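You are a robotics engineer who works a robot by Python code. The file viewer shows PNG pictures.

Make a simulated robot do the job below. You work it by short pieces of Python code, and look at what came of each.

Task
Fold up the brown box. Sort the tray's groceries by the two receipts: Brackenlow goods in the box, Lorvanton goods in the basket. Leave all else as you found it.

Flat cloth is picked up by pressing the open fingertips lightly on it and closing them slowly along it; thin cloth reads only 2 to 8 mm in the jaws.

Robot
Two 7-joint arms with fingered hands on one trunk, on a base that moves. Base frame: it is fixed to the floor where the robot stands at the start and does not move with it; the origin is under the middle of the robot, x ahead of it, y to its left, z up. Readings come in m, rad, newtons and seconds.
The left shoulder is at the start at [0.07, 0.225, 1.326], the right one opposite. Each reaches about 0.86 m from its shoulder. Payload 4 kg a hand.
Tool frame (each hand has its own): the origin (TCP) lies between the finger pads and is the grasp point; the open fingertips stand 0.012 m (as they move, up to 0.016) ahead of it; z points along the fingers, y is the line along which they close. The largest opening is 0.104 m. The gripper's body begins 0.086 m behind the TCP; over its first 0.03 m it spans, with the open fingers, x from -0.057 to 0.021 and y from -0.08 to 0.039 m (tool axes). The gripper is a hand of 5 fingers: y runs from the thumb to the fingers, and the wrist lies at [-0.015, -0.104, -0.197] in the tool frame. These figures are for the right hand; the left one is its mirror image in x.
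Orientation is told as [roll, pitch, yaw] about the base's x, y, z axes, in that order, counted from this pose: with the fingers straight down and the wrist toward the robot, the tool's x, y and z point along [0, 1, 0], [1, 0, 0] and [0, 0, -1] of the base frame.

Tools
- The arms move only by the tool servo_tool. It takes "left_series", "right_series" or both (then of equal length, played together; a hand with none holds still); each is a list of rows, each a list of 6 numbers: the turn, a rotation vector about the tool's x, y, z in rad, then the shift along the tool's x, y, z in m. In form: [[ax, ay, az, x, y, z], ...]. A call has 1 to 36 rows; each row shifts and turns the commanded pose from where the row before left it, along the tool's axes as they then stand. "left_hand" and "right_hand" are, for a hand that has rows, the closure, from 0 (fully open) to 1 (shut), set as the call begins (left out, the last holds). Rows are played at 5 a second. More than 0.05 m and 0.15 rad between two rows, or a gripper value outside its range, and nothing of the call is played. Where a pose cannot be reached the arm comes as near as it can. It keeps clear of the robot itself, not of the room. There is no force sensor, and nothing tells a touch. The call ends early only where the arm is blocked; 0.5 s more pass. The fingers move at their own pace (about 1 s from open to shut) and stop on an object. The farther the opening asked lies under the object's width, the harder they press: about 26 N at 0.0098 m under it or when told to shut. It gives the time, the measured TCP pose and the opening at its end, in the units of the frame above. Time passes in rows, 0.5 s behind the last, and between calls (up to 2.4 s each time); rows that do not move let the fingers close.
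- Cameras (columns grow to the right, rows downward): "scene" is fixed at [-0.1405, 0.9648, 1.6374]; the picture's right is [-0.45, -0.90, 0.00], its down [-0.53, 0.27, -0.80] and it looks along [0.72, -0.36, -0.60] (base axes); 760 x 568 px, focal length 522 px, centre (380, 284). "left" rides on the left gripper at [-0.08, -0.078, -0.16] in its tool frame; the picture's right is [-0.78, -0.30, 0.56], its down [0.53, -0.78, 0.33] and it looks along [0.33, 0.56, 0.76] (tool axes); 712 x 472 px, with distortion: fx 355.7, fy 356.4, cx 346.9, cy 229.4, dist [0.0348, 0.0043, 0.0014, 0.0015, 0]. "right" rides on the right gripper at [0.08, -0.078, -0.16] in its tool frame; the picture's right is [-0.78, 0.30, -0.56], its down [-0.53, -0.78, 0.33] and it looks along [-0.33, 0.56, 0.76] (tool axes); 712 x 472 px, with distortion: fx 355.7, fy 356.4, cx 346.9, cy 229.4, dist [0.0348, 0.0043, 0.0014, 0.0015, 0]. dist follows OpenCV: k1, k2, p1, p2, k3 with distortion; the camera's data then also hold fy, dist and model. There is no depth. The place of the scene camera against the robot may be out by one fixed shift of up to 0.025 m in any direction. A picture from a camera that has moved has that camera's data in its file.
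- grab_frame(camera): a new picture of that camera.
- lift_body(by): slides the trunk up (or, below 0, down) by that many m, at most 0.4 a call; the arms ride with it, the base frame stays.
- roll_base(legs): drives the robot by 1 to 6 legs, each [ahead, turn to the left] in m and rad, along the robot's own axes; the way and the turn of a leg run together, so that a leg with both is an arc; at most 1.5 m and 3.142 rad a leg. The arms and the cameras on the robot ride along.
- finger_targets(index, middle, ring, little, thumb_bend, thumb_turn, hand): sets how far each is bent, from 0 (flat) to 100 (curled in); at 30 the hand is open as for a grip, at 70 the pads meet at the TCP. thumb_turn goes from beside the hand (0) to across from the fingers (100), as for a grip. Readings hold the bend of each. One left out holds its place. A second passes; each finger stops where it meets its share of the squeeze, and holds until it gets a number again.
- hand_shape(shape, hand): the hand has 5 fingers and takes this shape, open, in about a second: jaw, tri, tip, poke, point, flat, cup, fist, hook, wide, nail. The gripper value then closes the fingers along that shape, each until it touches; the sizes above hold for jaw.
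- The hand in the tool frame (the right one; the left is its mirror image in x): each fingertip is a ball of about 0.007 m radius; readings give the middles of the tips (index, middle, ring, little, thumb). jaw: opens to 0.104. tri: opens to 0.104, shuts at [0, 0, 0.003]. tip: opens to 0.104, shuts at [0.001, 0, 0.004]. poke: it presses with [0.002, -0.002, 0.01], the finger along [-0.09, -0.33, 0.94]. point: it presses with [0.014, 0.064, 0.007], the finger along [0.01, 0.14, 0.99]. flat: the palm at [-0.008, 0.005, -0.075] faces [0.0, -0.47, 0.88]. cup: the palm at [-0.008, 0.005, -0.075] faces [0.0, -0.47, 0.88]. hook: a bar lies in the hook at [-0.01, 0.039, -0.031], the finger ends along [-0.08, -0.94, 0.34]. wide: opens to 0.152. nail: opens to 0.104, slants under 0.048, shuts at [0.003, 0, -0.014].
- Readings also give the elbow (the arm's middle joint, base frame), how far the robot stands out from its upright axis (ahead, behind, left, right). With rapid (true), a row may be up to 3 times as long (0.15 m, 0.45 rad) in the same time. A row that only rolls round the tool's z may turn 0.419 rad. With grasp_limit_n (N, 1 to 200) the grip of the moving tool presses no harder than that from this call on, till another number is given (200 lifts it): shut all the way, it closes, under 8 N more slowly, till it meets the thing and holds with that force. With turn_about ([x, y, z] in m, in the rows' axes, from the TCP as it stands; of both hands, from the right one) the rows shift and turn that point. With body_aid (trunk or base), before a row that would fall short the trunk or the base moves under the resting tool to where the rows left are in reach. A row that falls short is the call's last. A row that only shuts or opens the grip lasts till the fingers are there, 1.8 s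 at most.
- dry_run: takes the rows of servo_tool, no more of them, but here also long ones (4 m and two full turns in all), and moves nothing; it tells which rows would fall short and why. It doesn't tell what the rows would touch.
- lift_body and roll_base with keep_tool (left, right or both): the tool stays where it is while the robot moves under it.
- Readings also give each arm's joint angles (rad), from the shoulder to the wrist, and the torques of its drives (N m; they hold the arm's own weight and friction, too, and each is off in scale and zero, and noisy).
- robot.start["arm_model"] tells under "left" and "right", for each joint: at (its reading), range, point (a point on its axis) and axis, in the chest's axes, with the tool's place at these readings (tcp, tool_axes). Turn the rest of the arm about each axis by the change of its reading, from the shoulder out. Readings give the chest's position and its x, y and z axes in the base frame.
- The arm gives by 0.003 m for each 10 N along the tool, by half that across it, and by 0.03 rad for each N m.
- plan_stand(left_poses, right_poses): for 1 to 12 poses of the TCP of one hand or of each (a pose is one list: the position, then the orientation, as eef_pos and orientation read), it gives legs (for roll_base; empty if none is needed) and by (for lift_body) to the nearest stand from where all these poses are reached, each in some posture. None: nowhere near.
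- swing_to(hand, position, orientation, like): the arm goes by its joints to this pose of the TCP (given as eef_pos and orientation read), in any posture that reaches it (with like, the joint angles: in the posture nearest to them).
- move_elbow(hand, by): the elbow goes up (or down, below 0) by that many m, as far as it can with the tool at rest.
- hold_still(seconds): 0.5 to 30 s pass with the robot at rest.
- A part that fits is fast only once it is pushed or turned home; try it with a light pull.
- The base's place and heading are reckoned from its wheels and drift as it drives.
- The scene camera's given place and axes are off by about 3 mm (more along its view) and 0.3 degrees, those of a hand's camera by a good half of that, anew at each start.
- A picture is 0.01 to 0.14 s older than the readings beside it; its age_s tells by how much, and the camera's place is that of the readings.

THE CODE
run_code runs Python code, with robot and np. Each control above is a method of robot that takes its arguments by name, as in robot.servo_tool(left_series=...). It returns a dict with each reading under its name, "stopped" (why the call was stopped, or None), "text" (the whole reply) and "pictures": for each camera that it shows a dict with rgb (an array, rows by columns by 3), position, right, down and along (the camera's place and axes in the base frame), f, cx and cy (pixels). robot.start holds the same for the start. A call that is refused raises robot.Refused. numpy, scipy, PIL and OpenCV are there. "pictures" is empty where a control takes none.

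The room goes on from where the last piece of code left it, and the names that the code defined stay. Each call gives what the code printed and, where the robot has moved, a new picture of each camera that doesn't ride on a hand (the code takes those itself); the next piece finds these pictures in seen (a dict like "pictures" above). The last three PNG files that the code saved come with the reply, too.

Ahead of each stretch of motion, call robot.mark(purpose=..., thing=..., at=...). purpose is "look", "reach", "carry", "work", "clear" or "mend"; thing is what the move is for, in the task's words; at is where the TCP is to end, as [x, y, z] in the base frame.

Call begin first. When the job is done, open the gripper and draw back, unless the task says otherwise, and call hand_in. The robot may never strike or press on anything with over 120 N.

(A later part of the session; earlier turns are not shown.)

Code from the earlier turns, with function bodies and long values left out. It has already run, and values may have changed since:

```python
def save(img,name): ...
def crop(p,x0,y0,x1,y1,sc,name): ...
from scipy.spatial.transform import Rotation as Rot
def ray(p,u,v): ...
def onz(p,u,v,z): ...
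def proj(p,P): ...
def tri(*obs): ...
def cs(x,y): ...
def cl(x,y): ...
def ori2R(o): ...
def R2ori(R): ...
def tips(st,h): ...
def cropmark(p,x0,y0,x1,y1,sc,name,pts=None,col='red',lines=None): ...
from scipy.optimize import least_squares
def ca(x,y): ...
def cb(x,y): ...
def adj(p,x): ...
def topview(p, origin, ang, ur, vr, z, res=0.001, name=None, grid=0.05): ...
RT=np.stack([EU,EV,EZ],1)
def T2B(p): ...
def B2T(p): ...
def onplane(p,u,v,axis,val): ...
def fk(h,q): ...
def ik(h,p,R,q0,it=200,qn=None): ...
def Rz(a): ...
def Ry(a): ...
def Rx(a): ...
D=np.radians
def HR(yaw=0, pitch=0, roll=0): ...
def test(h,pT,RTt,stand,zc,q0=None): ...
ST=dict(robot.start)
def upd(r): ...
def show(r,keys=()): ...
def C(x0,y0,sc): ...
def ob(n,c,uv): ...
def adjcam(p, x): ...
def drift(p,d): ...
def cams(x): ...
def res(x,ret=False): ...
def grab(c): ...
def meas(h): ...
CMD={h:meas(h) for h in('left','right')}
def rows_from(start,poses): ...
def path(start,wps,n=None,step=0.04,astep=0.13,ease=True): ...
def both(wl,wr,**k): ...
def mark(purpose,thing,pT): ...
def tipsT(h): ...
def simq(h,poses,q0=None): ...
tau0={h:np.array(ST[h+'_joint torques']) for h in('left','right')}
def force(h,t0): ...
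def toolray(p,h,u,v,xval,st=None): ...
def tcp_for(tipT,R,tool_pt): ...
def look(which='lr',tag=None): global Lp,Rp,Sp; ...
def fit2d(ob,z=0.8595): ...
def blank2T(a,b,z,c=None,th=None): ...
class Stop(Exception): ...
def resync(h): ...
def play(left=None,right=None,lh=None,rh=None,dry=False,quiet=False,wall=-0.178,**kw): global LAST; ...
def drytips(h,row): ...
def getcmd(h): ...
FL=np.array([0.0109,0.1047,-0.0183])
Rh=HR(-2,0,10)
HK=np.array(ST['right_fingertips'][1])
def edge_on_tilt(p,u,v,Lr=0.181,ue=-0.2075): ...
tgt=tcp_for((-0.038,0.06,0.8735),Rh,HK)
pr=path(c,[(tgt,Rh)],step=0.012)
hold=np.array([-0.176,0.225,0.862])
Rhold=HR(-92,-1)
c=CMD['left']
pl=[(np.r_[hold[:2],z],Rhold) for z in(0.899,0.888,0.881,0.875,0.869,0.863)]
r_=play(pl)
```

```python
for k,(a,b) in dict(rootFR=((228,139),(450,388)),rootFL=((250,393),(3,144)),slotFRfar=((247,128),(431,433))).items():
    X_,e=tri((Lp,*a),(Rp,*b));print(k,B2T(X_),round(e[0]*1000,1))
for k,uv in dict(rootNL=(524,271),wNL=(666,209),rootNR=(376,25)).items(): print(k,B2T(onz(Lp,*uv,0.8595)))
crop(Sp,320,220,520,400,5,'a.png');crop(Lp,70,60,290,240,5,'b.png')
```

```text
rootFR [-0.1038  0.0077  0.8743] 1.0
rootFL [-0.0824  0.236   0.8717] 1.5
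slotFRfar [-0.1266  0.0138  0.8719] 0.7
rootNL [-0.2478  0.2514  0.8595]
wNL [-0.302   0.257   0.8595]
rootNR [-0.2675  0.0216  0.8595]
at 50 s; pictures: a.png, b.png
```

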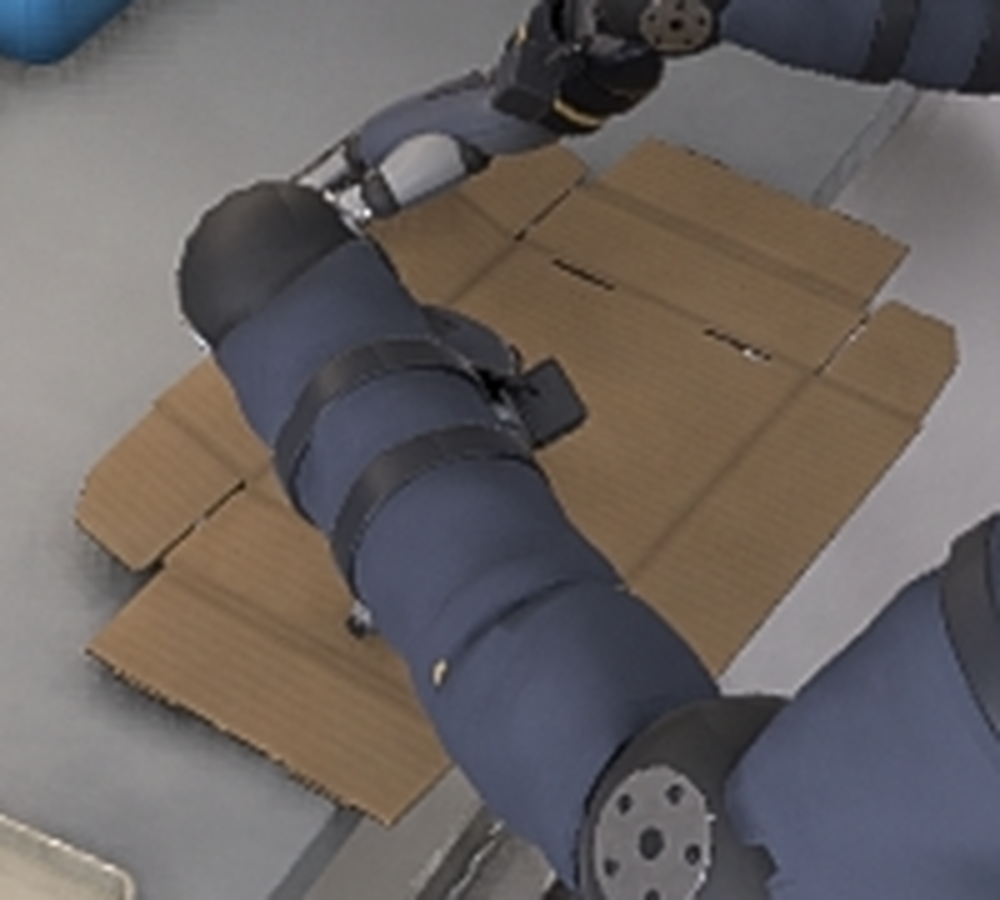

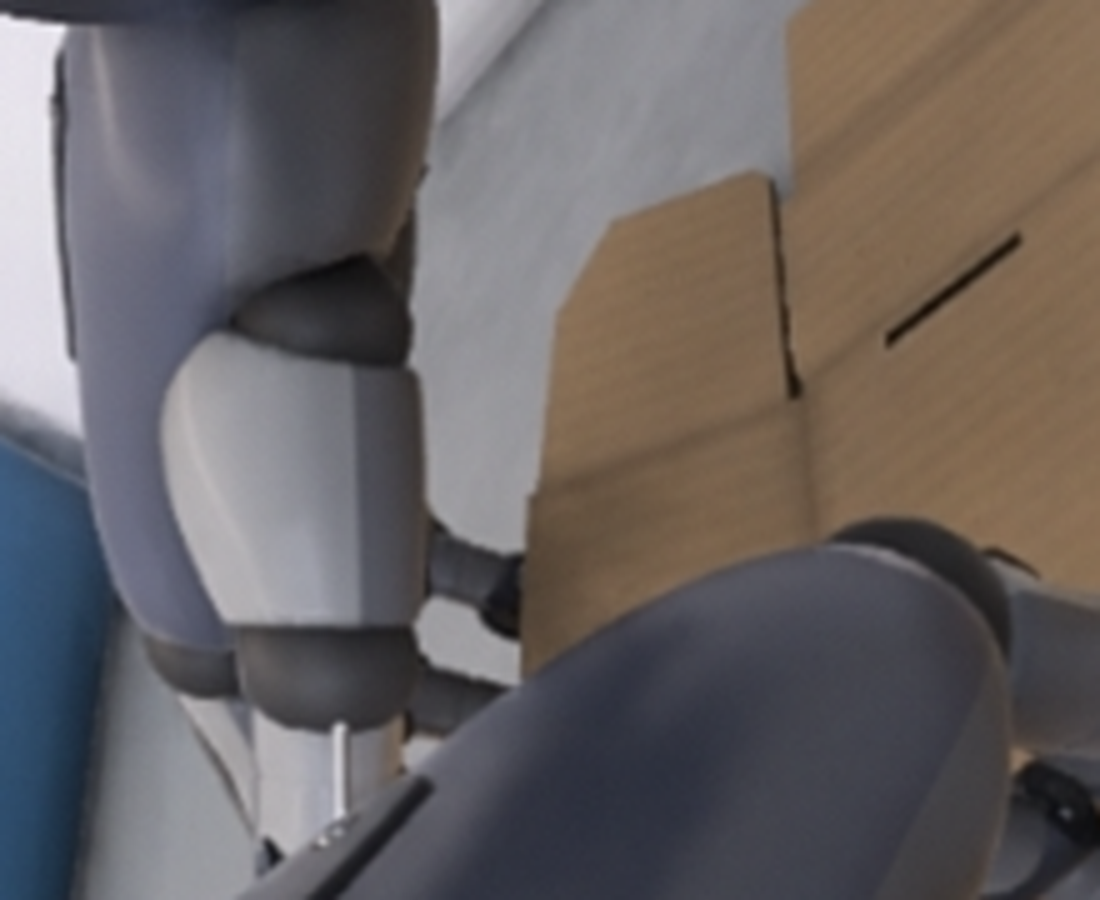

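```python
Rl=HR(-40,-17)
hov=tcp_for((-0.125,0.168,0.925),Rl,FL)
mark('mend','brown box',hov)
c=CMD['left']
pl=[(c[0]+[0,0,dz],c[1]) for dz in(0.006,0.013,0.025)]
pl+=path(pl[-1],[(c[0]+[-0.003,0,0.05],HR(-80,-4)),(hov,Rl)],step=0.04)
Rh2=HR(-5,0,10)
pr=[CMD['right']]*4+path(CMD['right'],[(tcp_for((-0.052,0.062,0.8735),Rh2,HK),Rh2)],n=4)
print(hov,len(pl));play(pl,pr,dry=True)
r_=play(pl,pr,quiet=True)
r_=upd(robot.hand_shape(shape='flat',hand='left'));show(r_);print(tipsT('right'))
tau0['left']=np.array(ST['left_joint torques']);tau0['right']=np.array(ST['right_joint torques'])
look()
```

```text
[-0.2128  0.2274  0.9381] 12
every row is in reach
left fingertips at the last pose, as now bent (base frame): [[0.617, 0.494, 0.919], [0.619, 0.511, 0.918], [0.623, 0.527, 0.921], [0.629, 0.542, 0.94], [0.506, 0.515, 0.955]]
right fingertips at the last pose, as now bent (base frame): [[0.775, 0.467, 0.882], [0.787, 0.454, 0.873], [0.791, 0.434, 0.874], [0.792, 0.412, 0.885], [0.772, 0.506, 0.914]]
t 53.3 stopped None
left T [-0.2123  0.2273  0.9386] rpyT [ -0.3  17.  -39.9] open 0.0002 flat elbow [-0.417  0.501  1.068]
   q [0.59, 0.288, -0.84, 1.763, 0.574, -1.581, 0.227] tau [13.38, -1.19, 6.05, 6.11, -0.11, 0.83, 0.06]
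right T [-0.0881  0.0767  0.8644] rpyT [10.  -0.1 -4.8] open 0.0401 hook elbow [-0.473 -0.1    1.031]
   q [0.38, 0.239, -0.518, 1.485, 0.154, -1.079, 0.665] tau [12.94, 0.1, 2.92, 7.27, -0.34, 0.82, -0.02]
base [-0.6806  0.1939] 0.05 chest z 1.3252
[[-0.0551  0.0785  0.8824]
 [-0.0521  0.0619  0.874 ]
 [-0.0599  0.0436  0.8739]
 [-0.0709  0.024   0.8865]
 [-0.0368  0.1128  0.9142]]
at 53 s; pictures: scene, l.png, r.png
```

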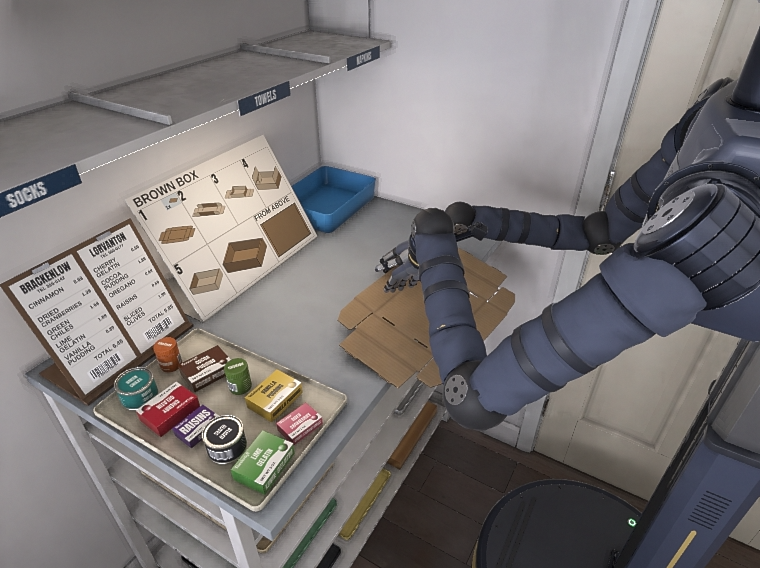

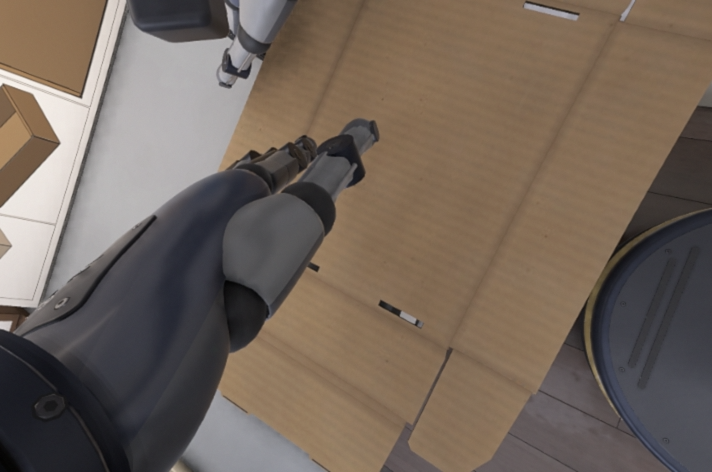

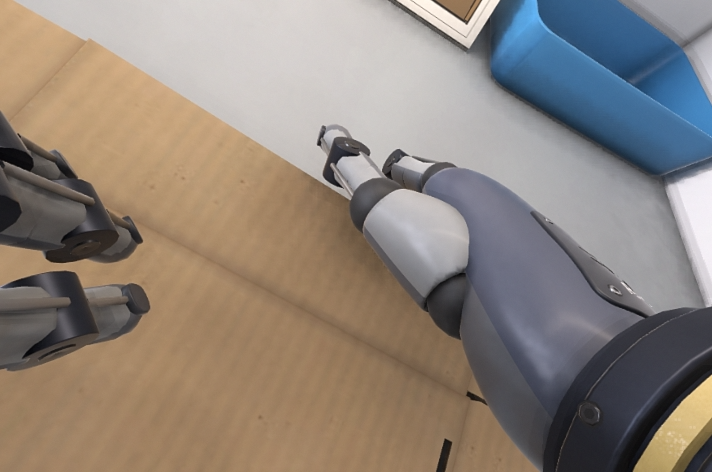

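```python
HW=0.083;HE=0.1175;HL=0.1195;WH=0.058
def bpt(name,ang):
    # point in blank frame; ang: dict of fold angles in deg
    g=lambda k:D(ang.get(k,0))
    k=name[0];sa=-1 if name[-2]=='N' else 1;sb=1 if name[-1]=='L' else -1;W=name[-2];E=name[-1]
    def wall(r,b,n=0):  # r from hinge, b along, n off the inner face
        a=g(W);return np.array([sa*(HW+r*np.cos(a)-n*np.sin(a)),sb*b,r*np.sin(a)+n*np.cos(a)])
    def ear(r,d): e=g(W+E);return wall(r,HE+d*np.cos(e),d*np.sin(e))
    def end(a,d):
        p=np.array([HL,0.]);t=0
        for ln,key in((0.060,E),(0.008,E+'2'),(1,E+'3')):
            t+=g(key);s_=min(d,ln);p=p+s_*np.array([np.cos(t),np.sin(t)]);d-=s_
            if d<=0:break
        return np.array([sa*a,sb*p[0],p[1]])
    n=name[:-2]
    if n=='root': return np.array([sa*0.084,sb*HE,0])
    if n=='s': return np.array([sa*0.0437,sb*0.113,0])
    if n=='w': return wall(WH,HE)
    if n=='t': return ear(0.038,0.0775)
    if n=='c': return ear(0.053,0.0525)
    if n=='b': return ear(0.007,0.0775)
    if n=='e': return end(0.0755,0.123)
    if n=='o': return end(0.083,0.060)
def fit3d(ob,x0,free=(),ang0=None,flat=False,pr=True):
    ang0=dict(ang0 or {})
    def un(x):
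        a=dict(ang0);a.update(dict(zip(free,x[6:])));return x[:3],Rot.from_euler('xyz',x[3:6],degrees=True).as_matrix(),a
    def f(x):
        c,R,a=un(x);o=[]
        for k,p,uv in ob: o+=list(proj(p,T2B(c+R@bpt(k,a)))[0]-uv)
        if flat: o+=[(x[2]-0.8595)*1000,x[3]*3,x[4]*3]
        o+=list((x[6:]-[ang0.get(k,0) for k in free])*0.005)
        return np.array(o)
    s_=least_squares(f,np.r_[x0,[ang0.get(k,0) for k in free]],x_scale=[.001]*3+[1]*(3+len(free)));c,R,a=un(s_.x)
    if pr: print('c',c,'rpy',s_.x[3:6].round(1),{k:round(float(v),1) for k,v in a.items()},'res px',np.linalg.norm(s_.fun[:2*len(ob)].reshape(-1,2),axis=1).round(1))
    return dict(c=c,R=R,a=a,x=s_.x[:6])
def bw(B,name): return B['c']+B['R']@bpt(name,B['a'])
B=fit3d([('rootNL',Lp,(450,348)),('wNL',Lp,(536,394)),('rootNR',Lp,(621,21)),('sNL',Lp,(400,313)),('sNR',Lp,(552,11)),('wFL',Rp,(89,39)),('rootFR',Rp,(467,395))],[-0.18,0.13,0.865,0,-10,-7],free=('F',))
for k in('rootFL','rootFR','rootNL','rootNR','wFL','wFR'): print(k,bw(B,k))
```

```text
c [-0.1873  0.1274  0.8652] rpy [  2.5 -11.2  -7.2] {'F': 0.8} res px [0.6 0.9 1.9 0.6 2.5 0.7 3.1]
rootFL [-0.0919  0.2337  0.8866]
rootFR [-0.1192  0.0005  0.8763]
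rootNL [-0.2554  0.2542  0.854 ]
rootNR [-0.2827  0.0211  0.8438]
wFL [-0.0366  0.2267  0.8985]
wFR [-0.0639 -0.0065  0.8882]
at 53 s; pictures: none, as the robot has not moved
```

```python
FL=np.array(ST['left_fingertips'][1]);print(FL)
FL=np.array([0.0109,0.1047,-0.0183])
cpt=B['c']+B['R']@[0.053,0.048,0];print(cpt)
pL0=cpt+[0,0,0.007-0.008];pR0=np.array([-0.052,0.062,0.8735])
mark('mend','brown box',tcp_for(pL0+[0.06,0,0],Rl,FL))
pl=path(CMD['left'],[(tcp_for(pL0+[0,0,0.012],Rl,FL),Rl)],step=0.02)+[(tcp_for(pL0+[0,0,dz],Rl,FL),Rl) for dz in(0.006,0.002,0)]
pr=[CMD['right']]*len(pl)
c0=B['c'].copy();c0[2]=0;dth=D(6.6)
for f in(0.08,0.25,0.45,0.65,0.83,0.95,1):
    Rq=Rz(dth*f);t=np.array([0.064,0,0])*f
    pl.append((tcp_for(c0+Rq@(pL0-c0)+t+[0,0,0.002*f],Rq@Rl,FL),Rq@Rl));pr.append((tcp_for(c0+Rq@(pR0-c0)+t,Rq@Rh2,HK),Rq@Rh2))
print(simq('right',pr)[-1],simq('left',pl)[-1])
r_=play(pl,pr);print(tipsT('left')[:3],tipsT('right'))
look()
```

```text
[ 0.0097  0.1038 -0.0169]
[-0.1301  0.1685  0.8775]
(array([ 0.6047,  0.1695, -0.5493,  1.1291,  0.317 , -0.9394,  0.4657]), np.float64(6.36084406207571e-05), array([-0.411 , -0.0765,  1.0658]), array([-0.1219,  0.0367,  1.0557])) (array([ 0.6103,  0.2171, -0.8394,  1.5032,  0.5093, -1.4287,  0.2298]), np.float64(1.8840524467173913e-05), array([-0.4111,  0.4754,  1.0662]), array([-0.1923,  0.2595,  1.1109]))
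t 56.3 stopped None
left T [-0.1646  0.2229  0.8925] rpyT [  0.2  16.9 -33.5] open 0.0002 flat elbow [-0.412  0.475  1.065]
   q [0.613, 0.213, -0.838, 1.499, 0.504, -1.429, 0.227] tau [13.48, -0.94, 5.18, 6.32, -0.2, 0.53, 0.1]
right T [-0.019   0.0894  0.865 ] rpyT [10.1  0.1  1.6] open 0.0401 hook elbow [-0.414 -0.075  1.064]
   q [0.604, 0.168, -0.541, 1.129, 0.319, -0.941, 0.459] tau [16.96, -0.51, 3.04, 7.14, -0.32, 0.98, -0.06]
base [-0.6806  0.1939] 0.05 chest z 1.3252
  err left [ 0.7 -0.9  0.9] [ 0.1 -0.2 -0.2]
  err right [-0.2  0.7  1. ] [0.1 0.1 0. ]
[[-0.0919  0.1618  0.8847]
 [-0.0686  0.1726  0.882 ]
 [-0.063   0.1953  0.8872]] [[0.0137 0.0948 0.8829]
 [0.0184 0.0787 0.8744]
 [0.0128 0.0596 0.8743]
 [0.0031 0.0388 0.8861]
 [0.0281 0.1309 0.9147]]
at 56 s; pictures: scene, l.png, r.png
```

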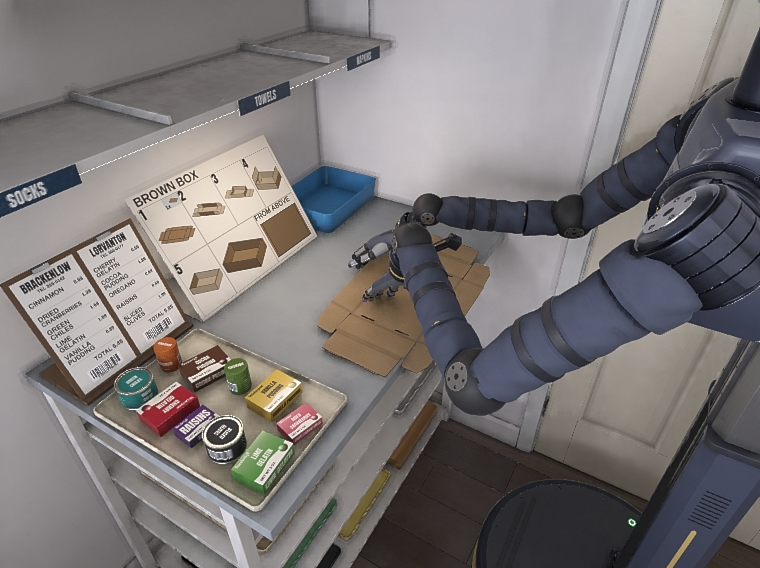

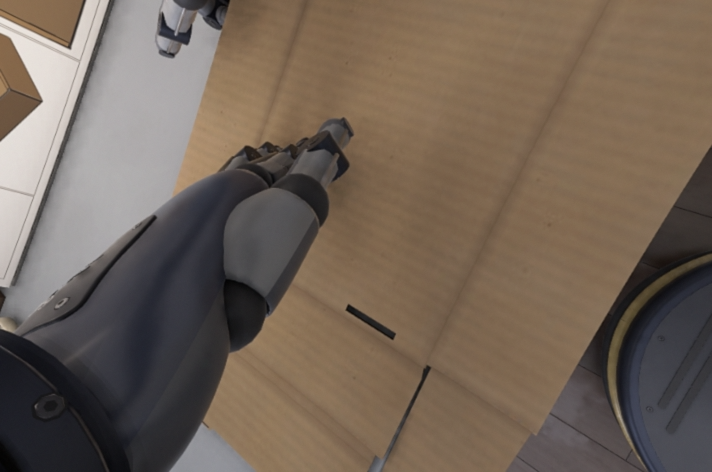

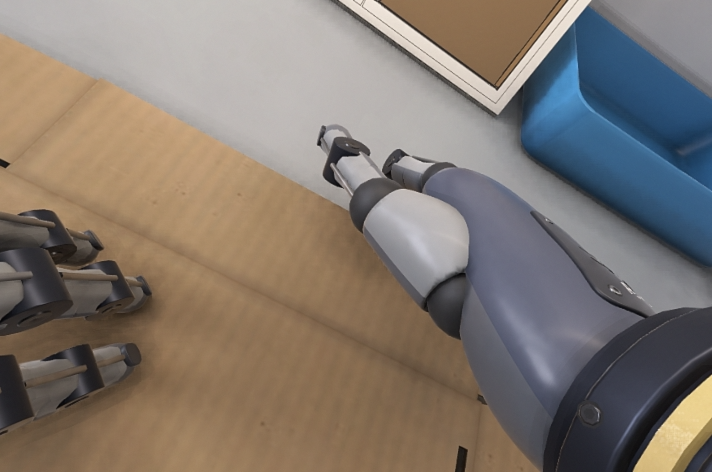

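```python
B=fit3d([('rootNL',Lp,(429,366)),('wNL',Lp,(536,436)),('sNL',Lp,(371,322)),('wFL',Rp,(99,78)),('rootFR',Rp,(477,397)),('rootFL',Rp,(8,164))],[-0.12,0.13,0.865,0,-8,0],free=('F',))
for k in('rootFL','rootFR','rootNL','rootNR','wFL','wFR'): print(k,bw(B,k))
crop(Lp,130,0,260,80,8,'a.png');crop(Sp,330,210,430,310,9,'b.png')
```

```text
c [-0.1245  0.1282  0.8738] rpy [-4.7 -1.1 -0.6] {'F': 8.6} res px [2.1 0.8 2.8 0.3 0.6 3.2]
rootFL [-0.0391  0.2443  0.8657]
rootFR [-0.042   0.0102  0.8851]
rootNL [-0.207   0.2462  0.8626]
rootNR [-0.21   0.012  0.882]
wFL [0.0171 0.2444 0.8754]
wFR [0.0141 0.0103 0.8947]
at 56 s; pictures: a.png, b.png
```

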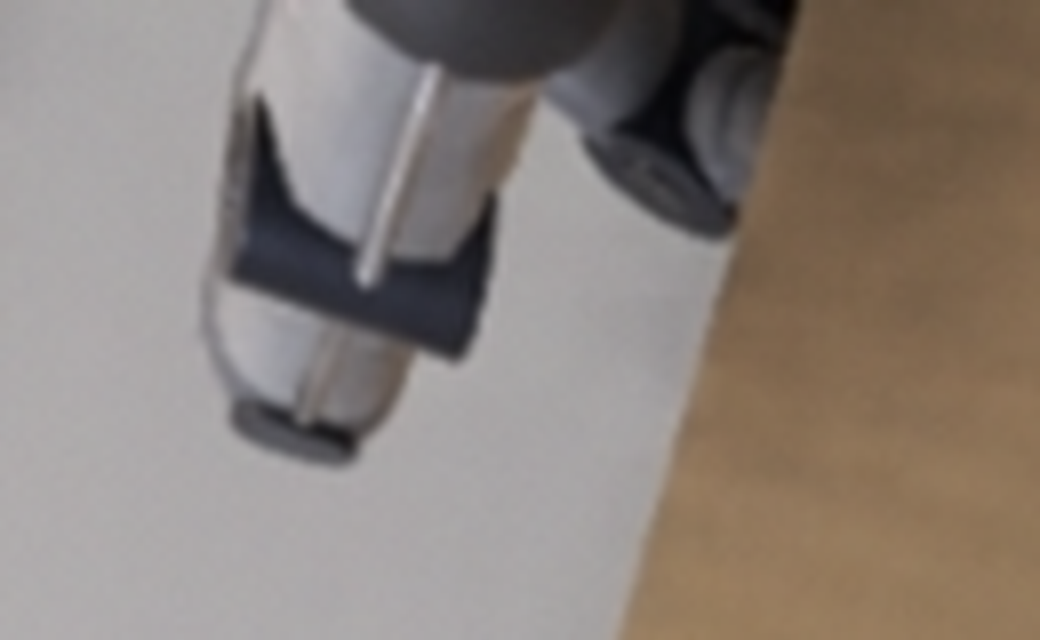

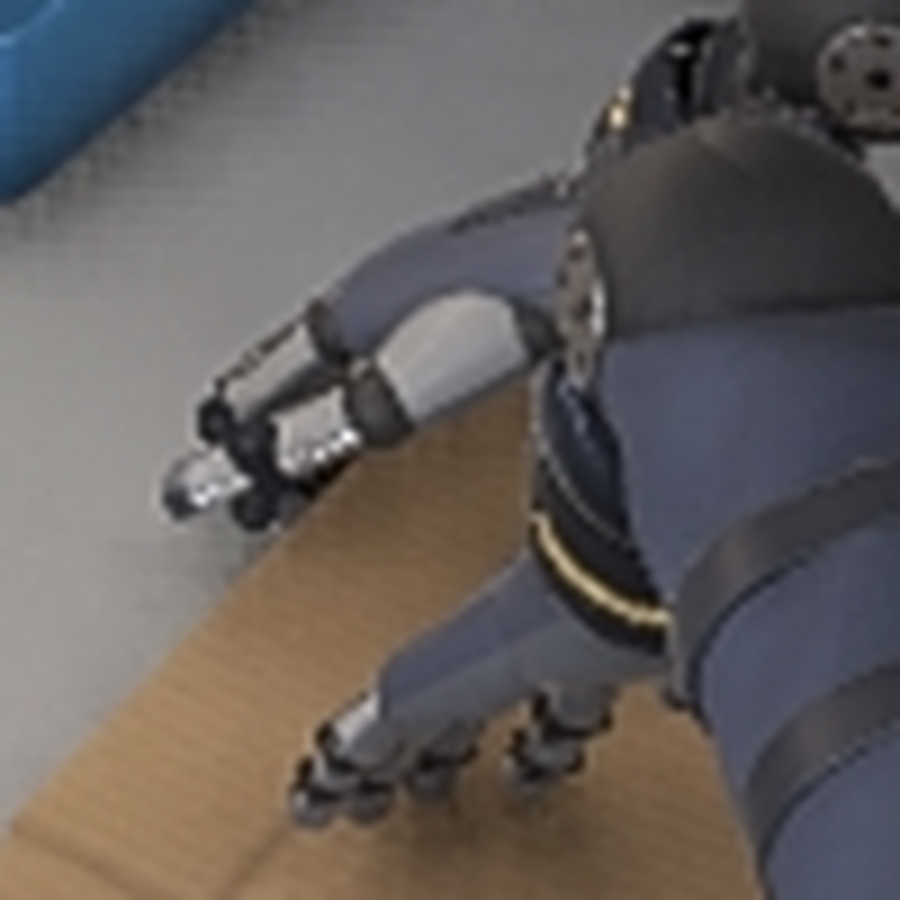

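```python
Rl=CMD['left'][1];pL=CMD['left'][0]+Rl@FL;Rh3=CMD['right'][1];pR=CMD['right'][0]+Rh3@HK
print(pL,pR)
pl=[];pr=[]
for z,du in[(0.874,-0.001),(0.868,-0.003),(0.862,-0.006),(0.856,-0.009),(0.851,-0.011),(0.847,-0.012)]:
    pl.append((tcp_for((pL[0]-0.002,pL[1],z),Rl,FL),Rl));pr.append((tcp_for(pR+[du,0,0],Rh3,HK),Rh3))
mark('work','brown box',pr[-1][0])
r_=play(pl,pr);print(tipsT('left')[:4],tipsT('right'));print(force('left',tau0['left']),force('right',tau0['right']))
look()
```

```text
[-0.0712  0.1748  0.8785] [0.0186 0.078  0.8735]
t 58.0 stopped None
left T [-0.166   0.2216  0.8699] rpyT [  0.6  12.9 -33.4] open 0.0002 flat elbow [-0.427  0.479  1.058]
   q [0.557, 0.229, -0.846, 1.497, 0.459, -1.309, 0.225] tau [6.84, 0.99, 0.41, -0.89, -0.19, -0.56, 0.13]
right T [-0.0321  0.0877  0.8624] rpyT [10.6  0.3  1.8] open 0.0401 hook elbow [-0.418 -0.082  1.062]
   q [0.578, 0.195, -0.562, 1.176, 0.335, -0.949, 0.482] tau [17.17, -2.11, 2.42, 9.55, 0.46, 0.96, -0.05]
base [-0.6806  0.1939] 0.05 chest z 1.3252
  err left [ 1.3 -2.1  9.8] [-1.8 -3.7 -0.2]
  err right [-1.3 -1.  -1.6] [0.6 0.4 0.2]
[[-0.093   0.1604  0.8685]
 [-0.0682  0.1698  0.8661]
 [-0.0643  0.194   0.8717]
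 [-0.0669  0.2225  0.889 ]] [[ 0.0007  0.0931  0.8802]
 [ 0.0054  0.0771  0.8716]
 [-0.0002  0.058   0.8713]
 [-0.0075  0.0363  0.8834]
 [ 0.0151  0.129   0.9122]]
[ -0.1   0.  -20.6] [-4.7  1.4  7.5]
at 58 s; pictures: scene, l.png, r.png
```

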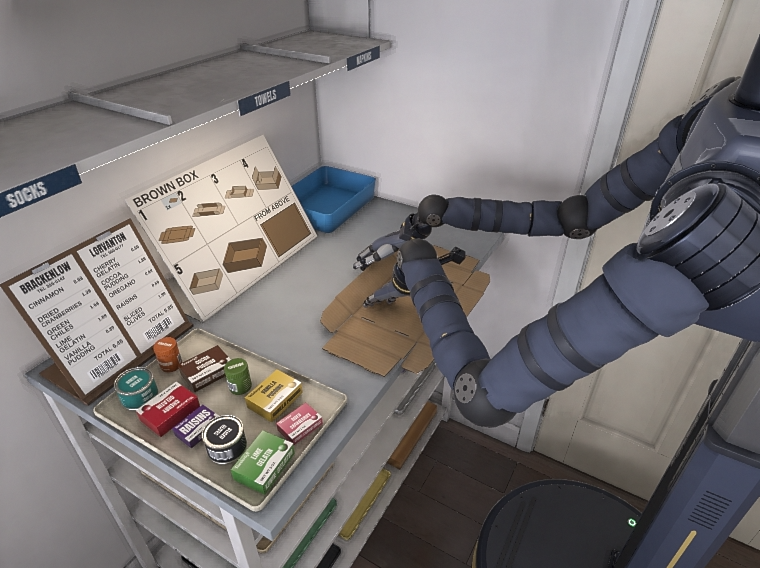

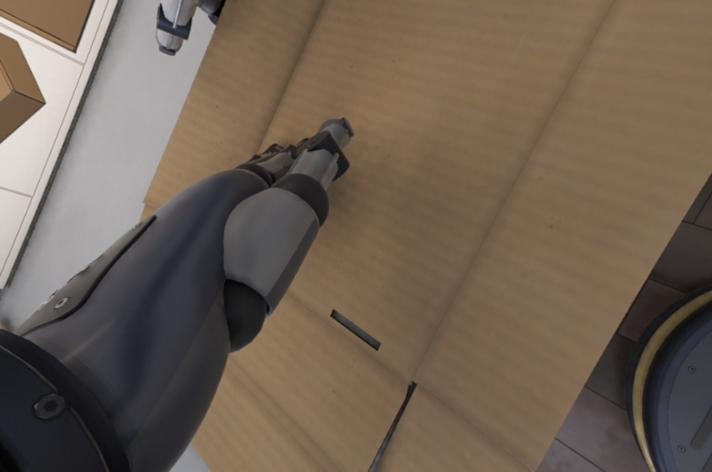

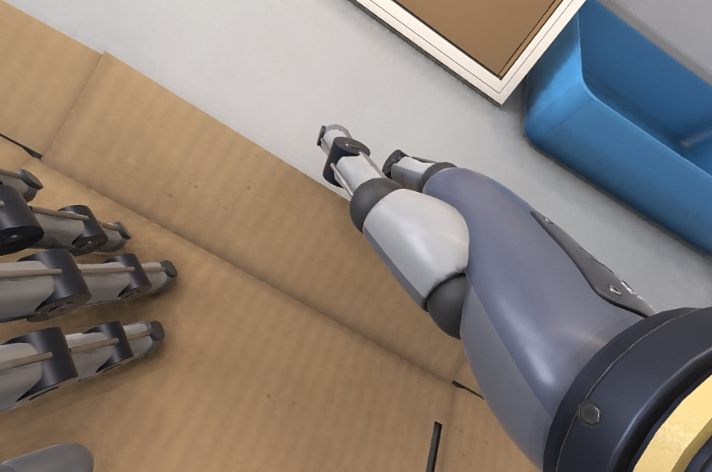

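```python
B=fit3d([('rootNL',Lp,(414,382)),('sNL',Lp,(355,329)),('wFL',Lp,(143,202)),('wFL',Rp,(105,51)),('rootFR',Rp,(452,382)),('rootFL',Rp,(42,157))],[-0.12,0.13,0.862,0,0,0],free=('F',),ang0=dict(F=40))
for k in('rootFL','rootFR','rootNL','rootNR','wFL','wFR'): print(k,bw(B,k))
```

```text
c [-0.1279  0.1261  0.8615] rpy [ 0.5  2.4 -1.2] {'F': 38.2} res px [0.3 1.8 3.8 3.3 1.1 0.5]
rootFL [-0.0415  0.2419  0.859 ]
rootFR [-0.0464  0.0069  0.857 ]
rootNL [-0.2094  0.2453  0.866 ]
rootNR [-0.2142  0.0103  0.864 ]
wFL [0.0045 0.2406 0.893 ]
wFR [-0.0004  0.0057  0.891 ]
at 58 s; pictures: none, as the robot has not moved
```

```python
HI=np.array([0.0083,0.0333,-0.0162]);print(ST['right_fingertips'])
hu=-0.045;i0=CMD['right'][0]+CMD['right'][1]@HI;print(i0)
pr=[]
for th,r_0,yw in[(32,0.050,3),(42,0.048,5),(54,0.047,8),(66,0.047,10),(78,0.047,11),(90,0.047,12),(100,0.047,12),(107,0.047,12)]:
    R_=HR(yw,0,10);pr.append((tcp_for((hu+r_0*np.cos(D(th)),i0[1],0.858+r_0*np.sin(D(th))),R_,HI),R_))
mark('work','brown box',pr[-1][0]);print(simq('right',pr)[-1])
play(None,pr,dry=True)
r_=play(None,pr);print(tipsT('left')[:4],tipsT('right'));print(force('left',tau0['left']),force('right',tau0['right']))
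look()
```

```text
[[0.0076, 0.0328, -0.0169], [-0.0099, 0.0371, -0.0114], [-0.0285, 0.0309, -0.0146], [-0.0474, 0.0228, -0.0304], [0.0483, 0.0482, -0.0419]]
[0.0023 0.095  0.8814]
(array([ 0.462 ,  0.337 , -0.5776,  1.4839,  0.4695, -1.047 ,  0.3669]), np.float64(4.927207832266482e-05), array([-0.4574, -0.1286,  1.0512]), array([-0.1821,  0.0131,  1.0773]))
every row is in reach
right fingertips at the last pose, as now bent (base frame): [[0.763, 0.478, 0.904], [0.778, 0.469, 0.895], [0.787, 0.451, 0.895], [0.795, 0.43, 0.907], [0.748, 0.514, 0.936]]
t 60.2 stopped None
left T [-0.1647  0.2214  0.8716] rpyT [  0.6  12.8 -33.5] open 0.0002 flat elbow [-0.425  0.479  1.058]
   q [0.559, 0.227, -0.846, 1.494, 0.459, -1.307, 0.222] tau [6.45, 1.9, -0.16, -1.28, -0.01, -1.82, 0.1]
right T [-0.0892  0.0844  0.8887] rpyT [ 9.9 -0.3 11.9] open 0.0394 hook elbow [-0.456 -0.126  1.052]
   q [0.461, 0.332, -0.576, 1.487, 0.457, -1.047, 0.372] tau [11.07, 0.72, 2.57, 6.98, 0.29, -0.03, -0.04]
base [-0.6805  0.1939] 0.05 chest z 1.3252
  err left [ 2.6 -2.4 11.5] [-1.8 -3.8 -0.3]
  err right [1.  1.6 3.1] [-0.  -0.3 -0.1]
[[-0.0886  0.1562  0.8744]
 [-0.0685  0.1706  0.8675]
 [-0.063   0.1935  0.8736]
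 [-0.0655  0.2221  0.8909]] [[-0.0556  0.0974  0.9055]
 [-0.0506  0.0806  0.8984]
 [-0.0527  0.0609  0.8983]
 [-0.0598  0.0378  0.911 ]
 [-0.0518  0.1355  0.939 ]]
[ -5.    3.9 -18.3] [-5.6 -0.6  0.8]
at 60 s; pictures: scene, l.png, r.png
```

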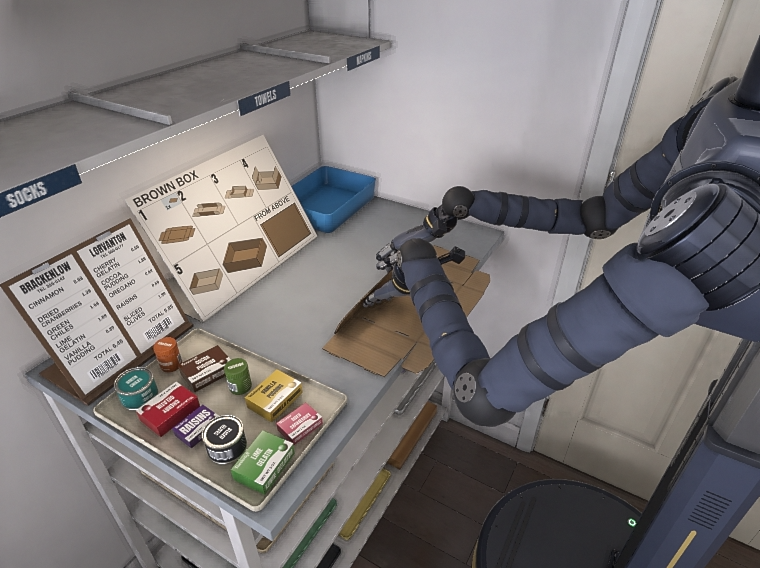

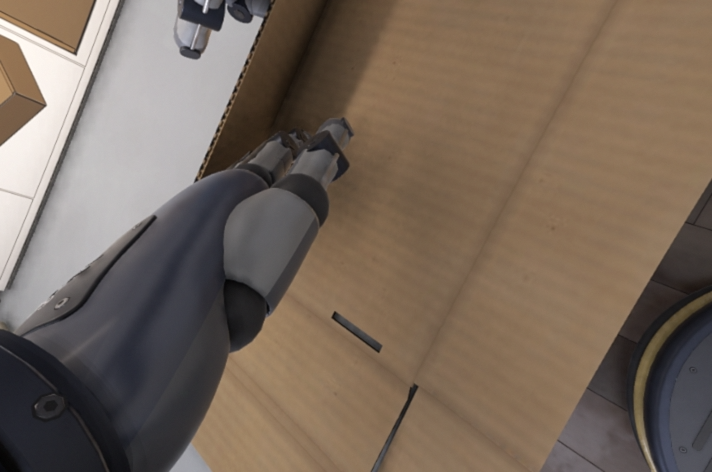

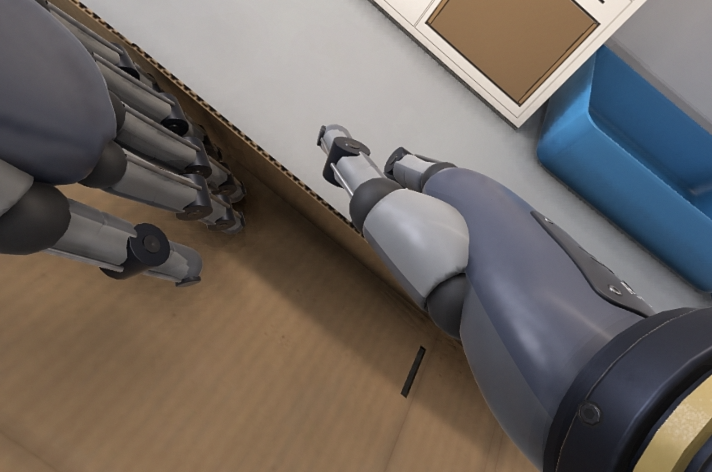

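```python
def wall_angle(p,uv,hu,sgn=1,r=0.058,yaw=0,v0=0.125):
    o,d=ray(p,*uv);o=B2T(o);d=d@RT;ts=np.linspace(0.03,1.5,15000);X=o+ts[:,None]*d
    du=X[:,0]-(hu-np.tan(D(yaw))*(X[:,1]-v0));f=np.hypot(du,X[:,2]-0.858)-r
    i=np.where(f[:-1]*f[1:]<0)[0];return [(round(float(np.degrees(np.arctan2(X[k,2]-0.858,sgn*du[k]))),1),round(float(X[k,1]),3)) for k in i]
print(wall_angle(Lp,(238,84),-0.044,yaw=-1),wall_angle(Rp,(200,100),-0.044,yaw=-1),wall_angle(Rp,(330,207),-0.044,yaw=-1))
R_=HR(12,0,10)
pr=[(tcp_for((hu+r_0*np.cos(D(th)),i0[1],0.858+r_0*np.sin(D(th))),R_,HI),R_) for th,r_0 in[(98,0.047),(82,0.048),(66,0.051),(56,0.055)]]
mark('clear','brown box',pr[-1][0])
r_=play(None,pr,quiet=True)
look()
```

```text
[(110.3, 0.145), (-2.5, 0.131)] [(112.7, 0.202), (-38.2, 0.252)] [(112.5, 0.118), (-37.9, 0.117)]
  err left [ 3.2 -3.6 11.1] [-1.8 -3.8 -0.2]
at 62 s; pictures: scene, l.png, r.png
```

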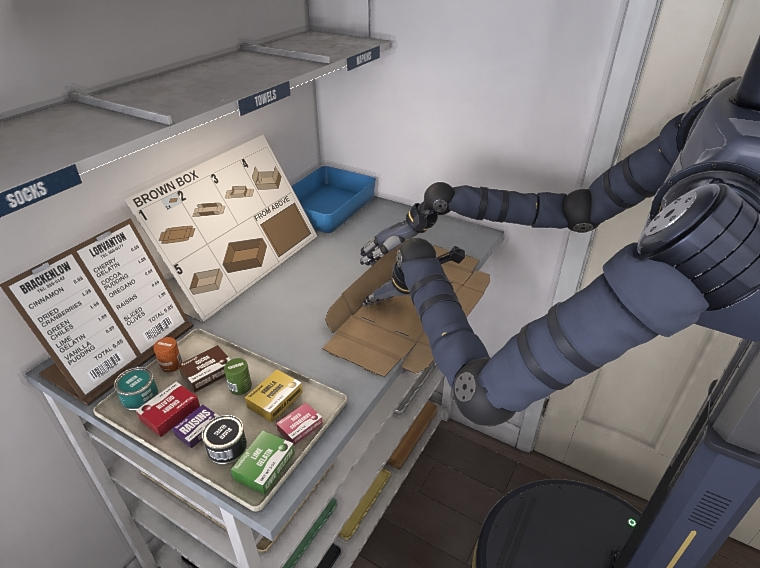

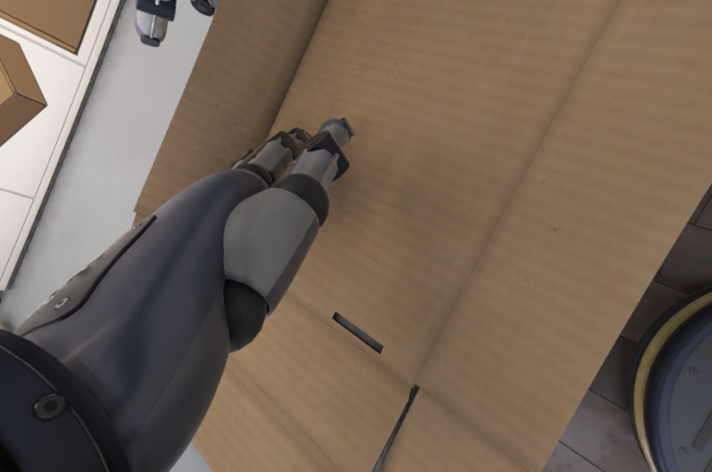

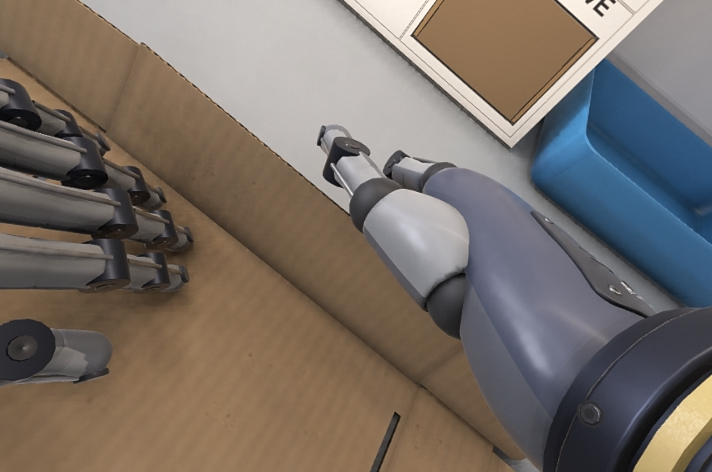

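```python
print(wall_angle(Lp,(133,209),-0.044,yaw=-1),wall_angle(Lp,(190,78),-0.044,yaw=-1),wall_angle(Rp,(143,43),-0.044,yaw=-1),wall_angle(Rp,(340,207),-0.044,yaw=-1))
t=tipsT('right');print(t)
for p_ in t[:4]:
    du,dz=p_[0]-(-0.044+0.017*(p_[1]-0.125)),p_[2]-0.858;r_0=np.hypot(du,dz);print(round(r_0,4),np.degrees(np.arctan2(dz,du)+np.arcsin(0.009/r_0)).round(1))
print(force('right',tau0['right']))
crop(Sp,310,210,450,380,6,'a.png')
```

```text
[] [] [(59.1, 0.242), (17.4, 0.268)] [(59.9, 0.113), (16.5, 0.111)]
[[-0.015   0.0958  0.9038]
 [-0.0072  0.0802  0.896 ]
 [-0.0093  0.0604  0.896 ]
 [-0.0152  0.0381  0.909 ]
 [-0.0085  0.1351  0.9365]]
0.0545 66.7
0.0534 55.0
0.0522 56.6
0.0593 68.0
[-1.1 -1.2  2.5]
at 62 s; pictures: a.png
```

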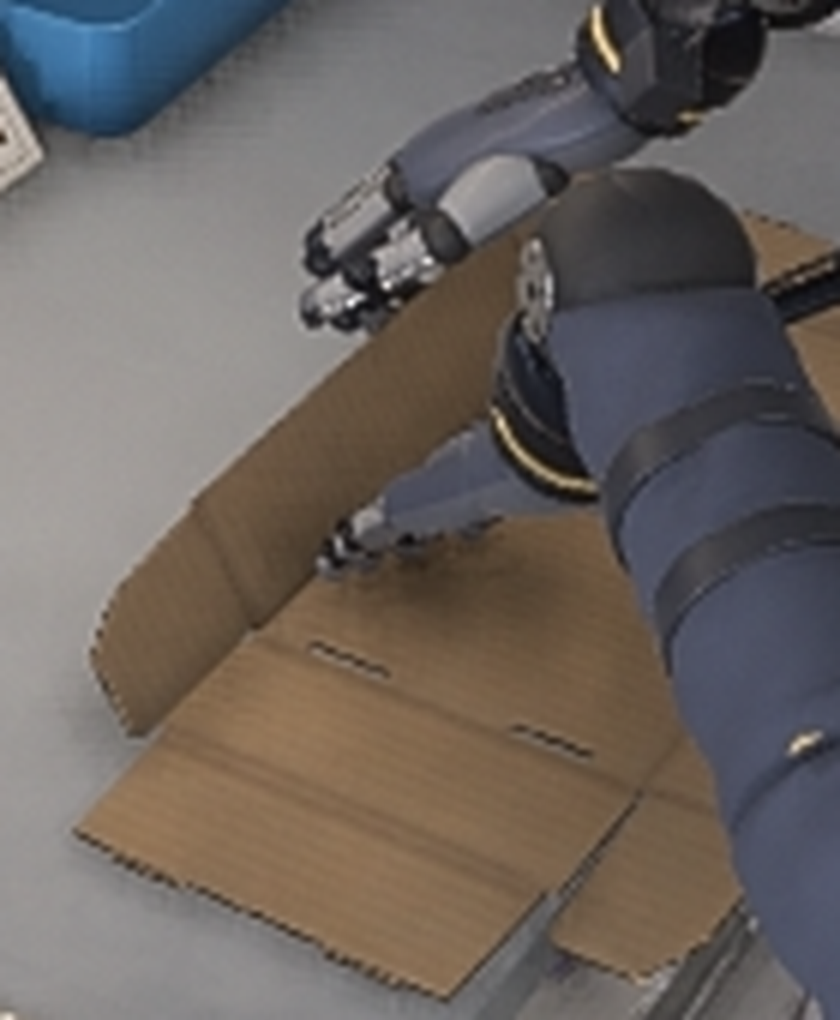

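```python
hold=np.array([-0.160,0.235,0.863]);Rhold=HR(-91,-1)
mark('reach','brown box',hold)
c=CMD['left']
pl=[c,(c[0]+[0,0,0.010],c[1]),(c[0]+[-0.002,0,0.024],c[1])]
pl+=path(pl[-1],[(c[0]+[-0.005,0.003,0.05],HR(-45,-14)),(hold+[0,0,0.05],Rhold)],step=0.04,astep=0.14)
pr=[(tcp_for((hu+r_0*np.cos(D(th)),i0[1],0.858+r_0*np.sin(D(th))),R_,HI),R_) for th,r_0 in[(46,0.058),(38,0.060)]]
r_=play(pl,pr,quiet=True)
r_=upd(robot.hand_shape(shape='jaw',hand='left'));show(r_)
tau0['left']=np.array(ST['left_joint torques']);tau0['right']=np.array(ST['right_joint torques'])
look()
```

```text
t 66.6 stopped None
left T [-0.1598  0.235   0.914 ] rpyT [  0.1   0.9 -90.9] open 0.0973 jaw elbow [-0.395  0.516  1.092]
   q [0.698, 0.342, -0.813, 1.377, 1.211, -1.306, -0.967] tau [15.17, 0.38, 6.29, 6.15, 0.5, 0.55, 0.08]
right T [-0.029   0.0826  0.8771] rpyT [ 9.8 -0.1 12. ] open 0.0399 hook elbow [-0.41  -0.101  1.073]
   q [0.618, 0.246, -0.581, 1.178, 0.522, -0.949, 0.251] tau [16.08, 0.21, 3.56, 6.82, -0.01, 0.85, -0.01]
base [-0.6806  0.1939] 0.05 chest z 1.3243
at 67 s; pictures: scene, l.png, r.png
```

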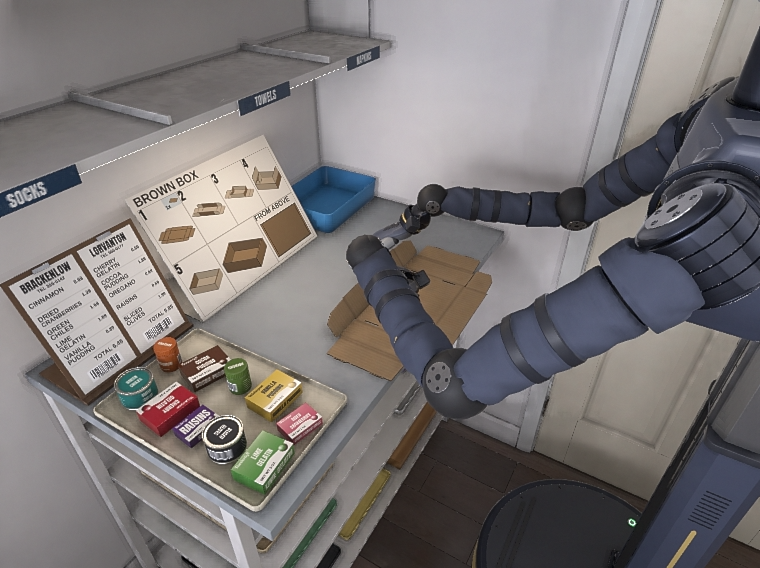

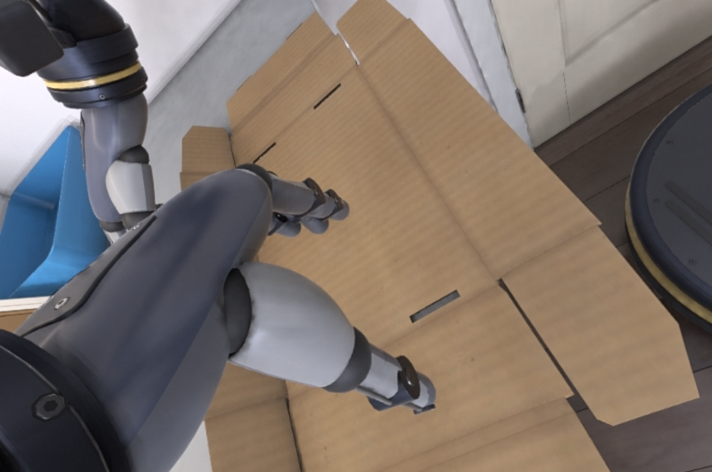

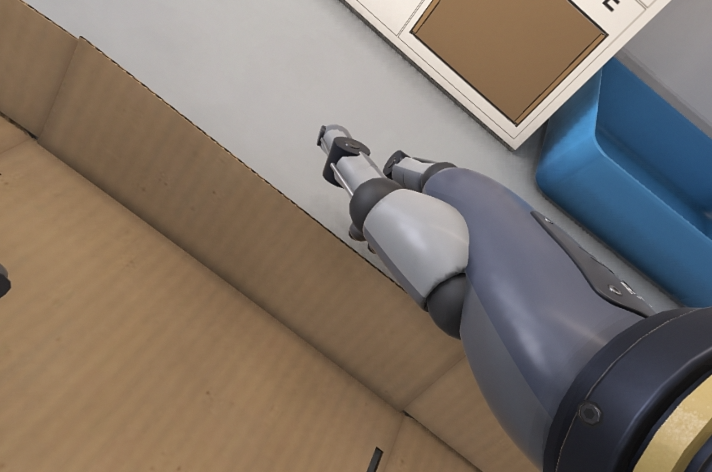

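```python
B=fit3d([('rootNL',Lp,(500,279)),('wNL',Lp,(601,223)),('sNL',Lp,(434,306)),('rootNR',Lp,(358,65)),('sNR',Lp,(327,96)),('rootFL',Lp,(287,398)),('wFR',Lp,(180,172)),('wFL',Rp,(81,36)),('rootFR',Rp,(404,411)),('rootFL',Rp,(37,139))],[-0.12,0.13,0.8595,0,0,0],free=('F',),ang0=dict(F=55),flat=True)
for k in('rootFL','rootFR','rootNL','rootNR','wFL','wFR'): print(k,bw(B,k))
```

```text
c [-0.1362  0.1301  0.8599] rpy [-0.  -0.   0.3] {'F': 55.0} res px [0.6 1.9 1.7 0.9 0.9 1.5 0.7 1.9 1.  2.9]
rootFL [-0.0528  0.248   0.8599]
rootFR [-0.0515  0.0131  0.8601]
rootNL [-0.2208  0.2471  0.8598]
rootNR [-0.2195  0.0121  0.86  ]
wFL [-0.0205  0.2483  0.9074]
wFR [-0.0193  0.0133  0.9076]
at 67 s; pictures: none, as the robot has not moved
```

```python
hold=np.array([-0.168,0.235,0.864])
pl=[(np.r_[hold[:2],z],Rhold) for z in(0.898,0.882,0.873,0.864)]
hu=-0.0525;HKS=np.array([[0.0083,0.0333,-0.0162],[-0.0099,0.0371,-0.0114],[-0.0285,0.0309,-0.0146],[-0.0474,0.0228,-0.0304]])
def hookpose(phi,R_,v,rho=0.042,off=0.010):
    t=np.array([np.cos(D(phi)),0,np.sin(D(phi))]);n=np.array([np.sin(D(phi)),0,-np.cos(D(phi))])
    rel=(HKS-HKS[0])@R_.T;dn=(rel@n).min()
    return tcp_for(np.array([hu,v,0.8595])+rho*t+(off-dn)*n,R_,HKS[0]),R_
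R_=HR(13,0,8)
pr=[CMD['right']]*2+[hookpose(p_,R_,0.097) for p_ in(50,56,70,85,100,115,128,140,150,156)]
mark('work','brown box',pr[-1][0]);print(simq('right',pr)[-1],pr[-1][0])
r_=play(pl,pr);print(tipsT('right'));print(force('left',tau0['left']),force('right',tau0['right']))
look()
```

```text
(array([ 0.3872,  0.3561, -0.5917,  1.5735,  0.4037, -1.0556,  0.3926]), np.float64(2.0823673378853756e-05), array([-0.4771, -0.1353,  1.0406]), array([-0.2086,  0.019 ,  1.0653])) [-0.1164  0.0837  0.872 ]
t 69.7 stopped None
left T [-0.1667  0.2339  0.8728] rpyT [  0.7  -1.1 -91.3] open 0.0964 jaw elbow [-0.409  0.509  1.079]
   q [0.637, 0.326, -0.813, 1.304, 1.223, -1.222, -1.075] tau [9.88, 0.87, 0.74, 1.18, -1.16, 0.6, 0.02]
right T [-0.1133  0.0837  0.8788] rpyT [ 8.  -0.8 12.5] open 0.0397 hook elbow [-0.478 -0.134  1.042]
   q [0.389, 0.353, -0.581, 1.573, 0.396, -1.051, 0.391] tau [4.53, 1.53, -0.25, 4.48, 1.06, -1.28, -0.2]
base [-0.6805  0.1939] 0.05 chest z 1.3261
  err left [ 1.3 -1.1  8.8] [-2.1 -0.7 -0.3]
  err right [ 3.1 -0.   6.8] [ 0.2 -0.8 -0.5]
[[-0.0827  0.0975  0.8971]
 [-0.0728  0.0812  0.8877]
 [-0.077   0.061   0.8905]
 [-0.0811  0.039   0.9023]
 [-0.0772  0.1366  0.9282]]
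[  2.7  -3.6 -19.2] [-9.9  0.5 -7.6]
at 70 s; pictures: scene, l.png, r.png
```

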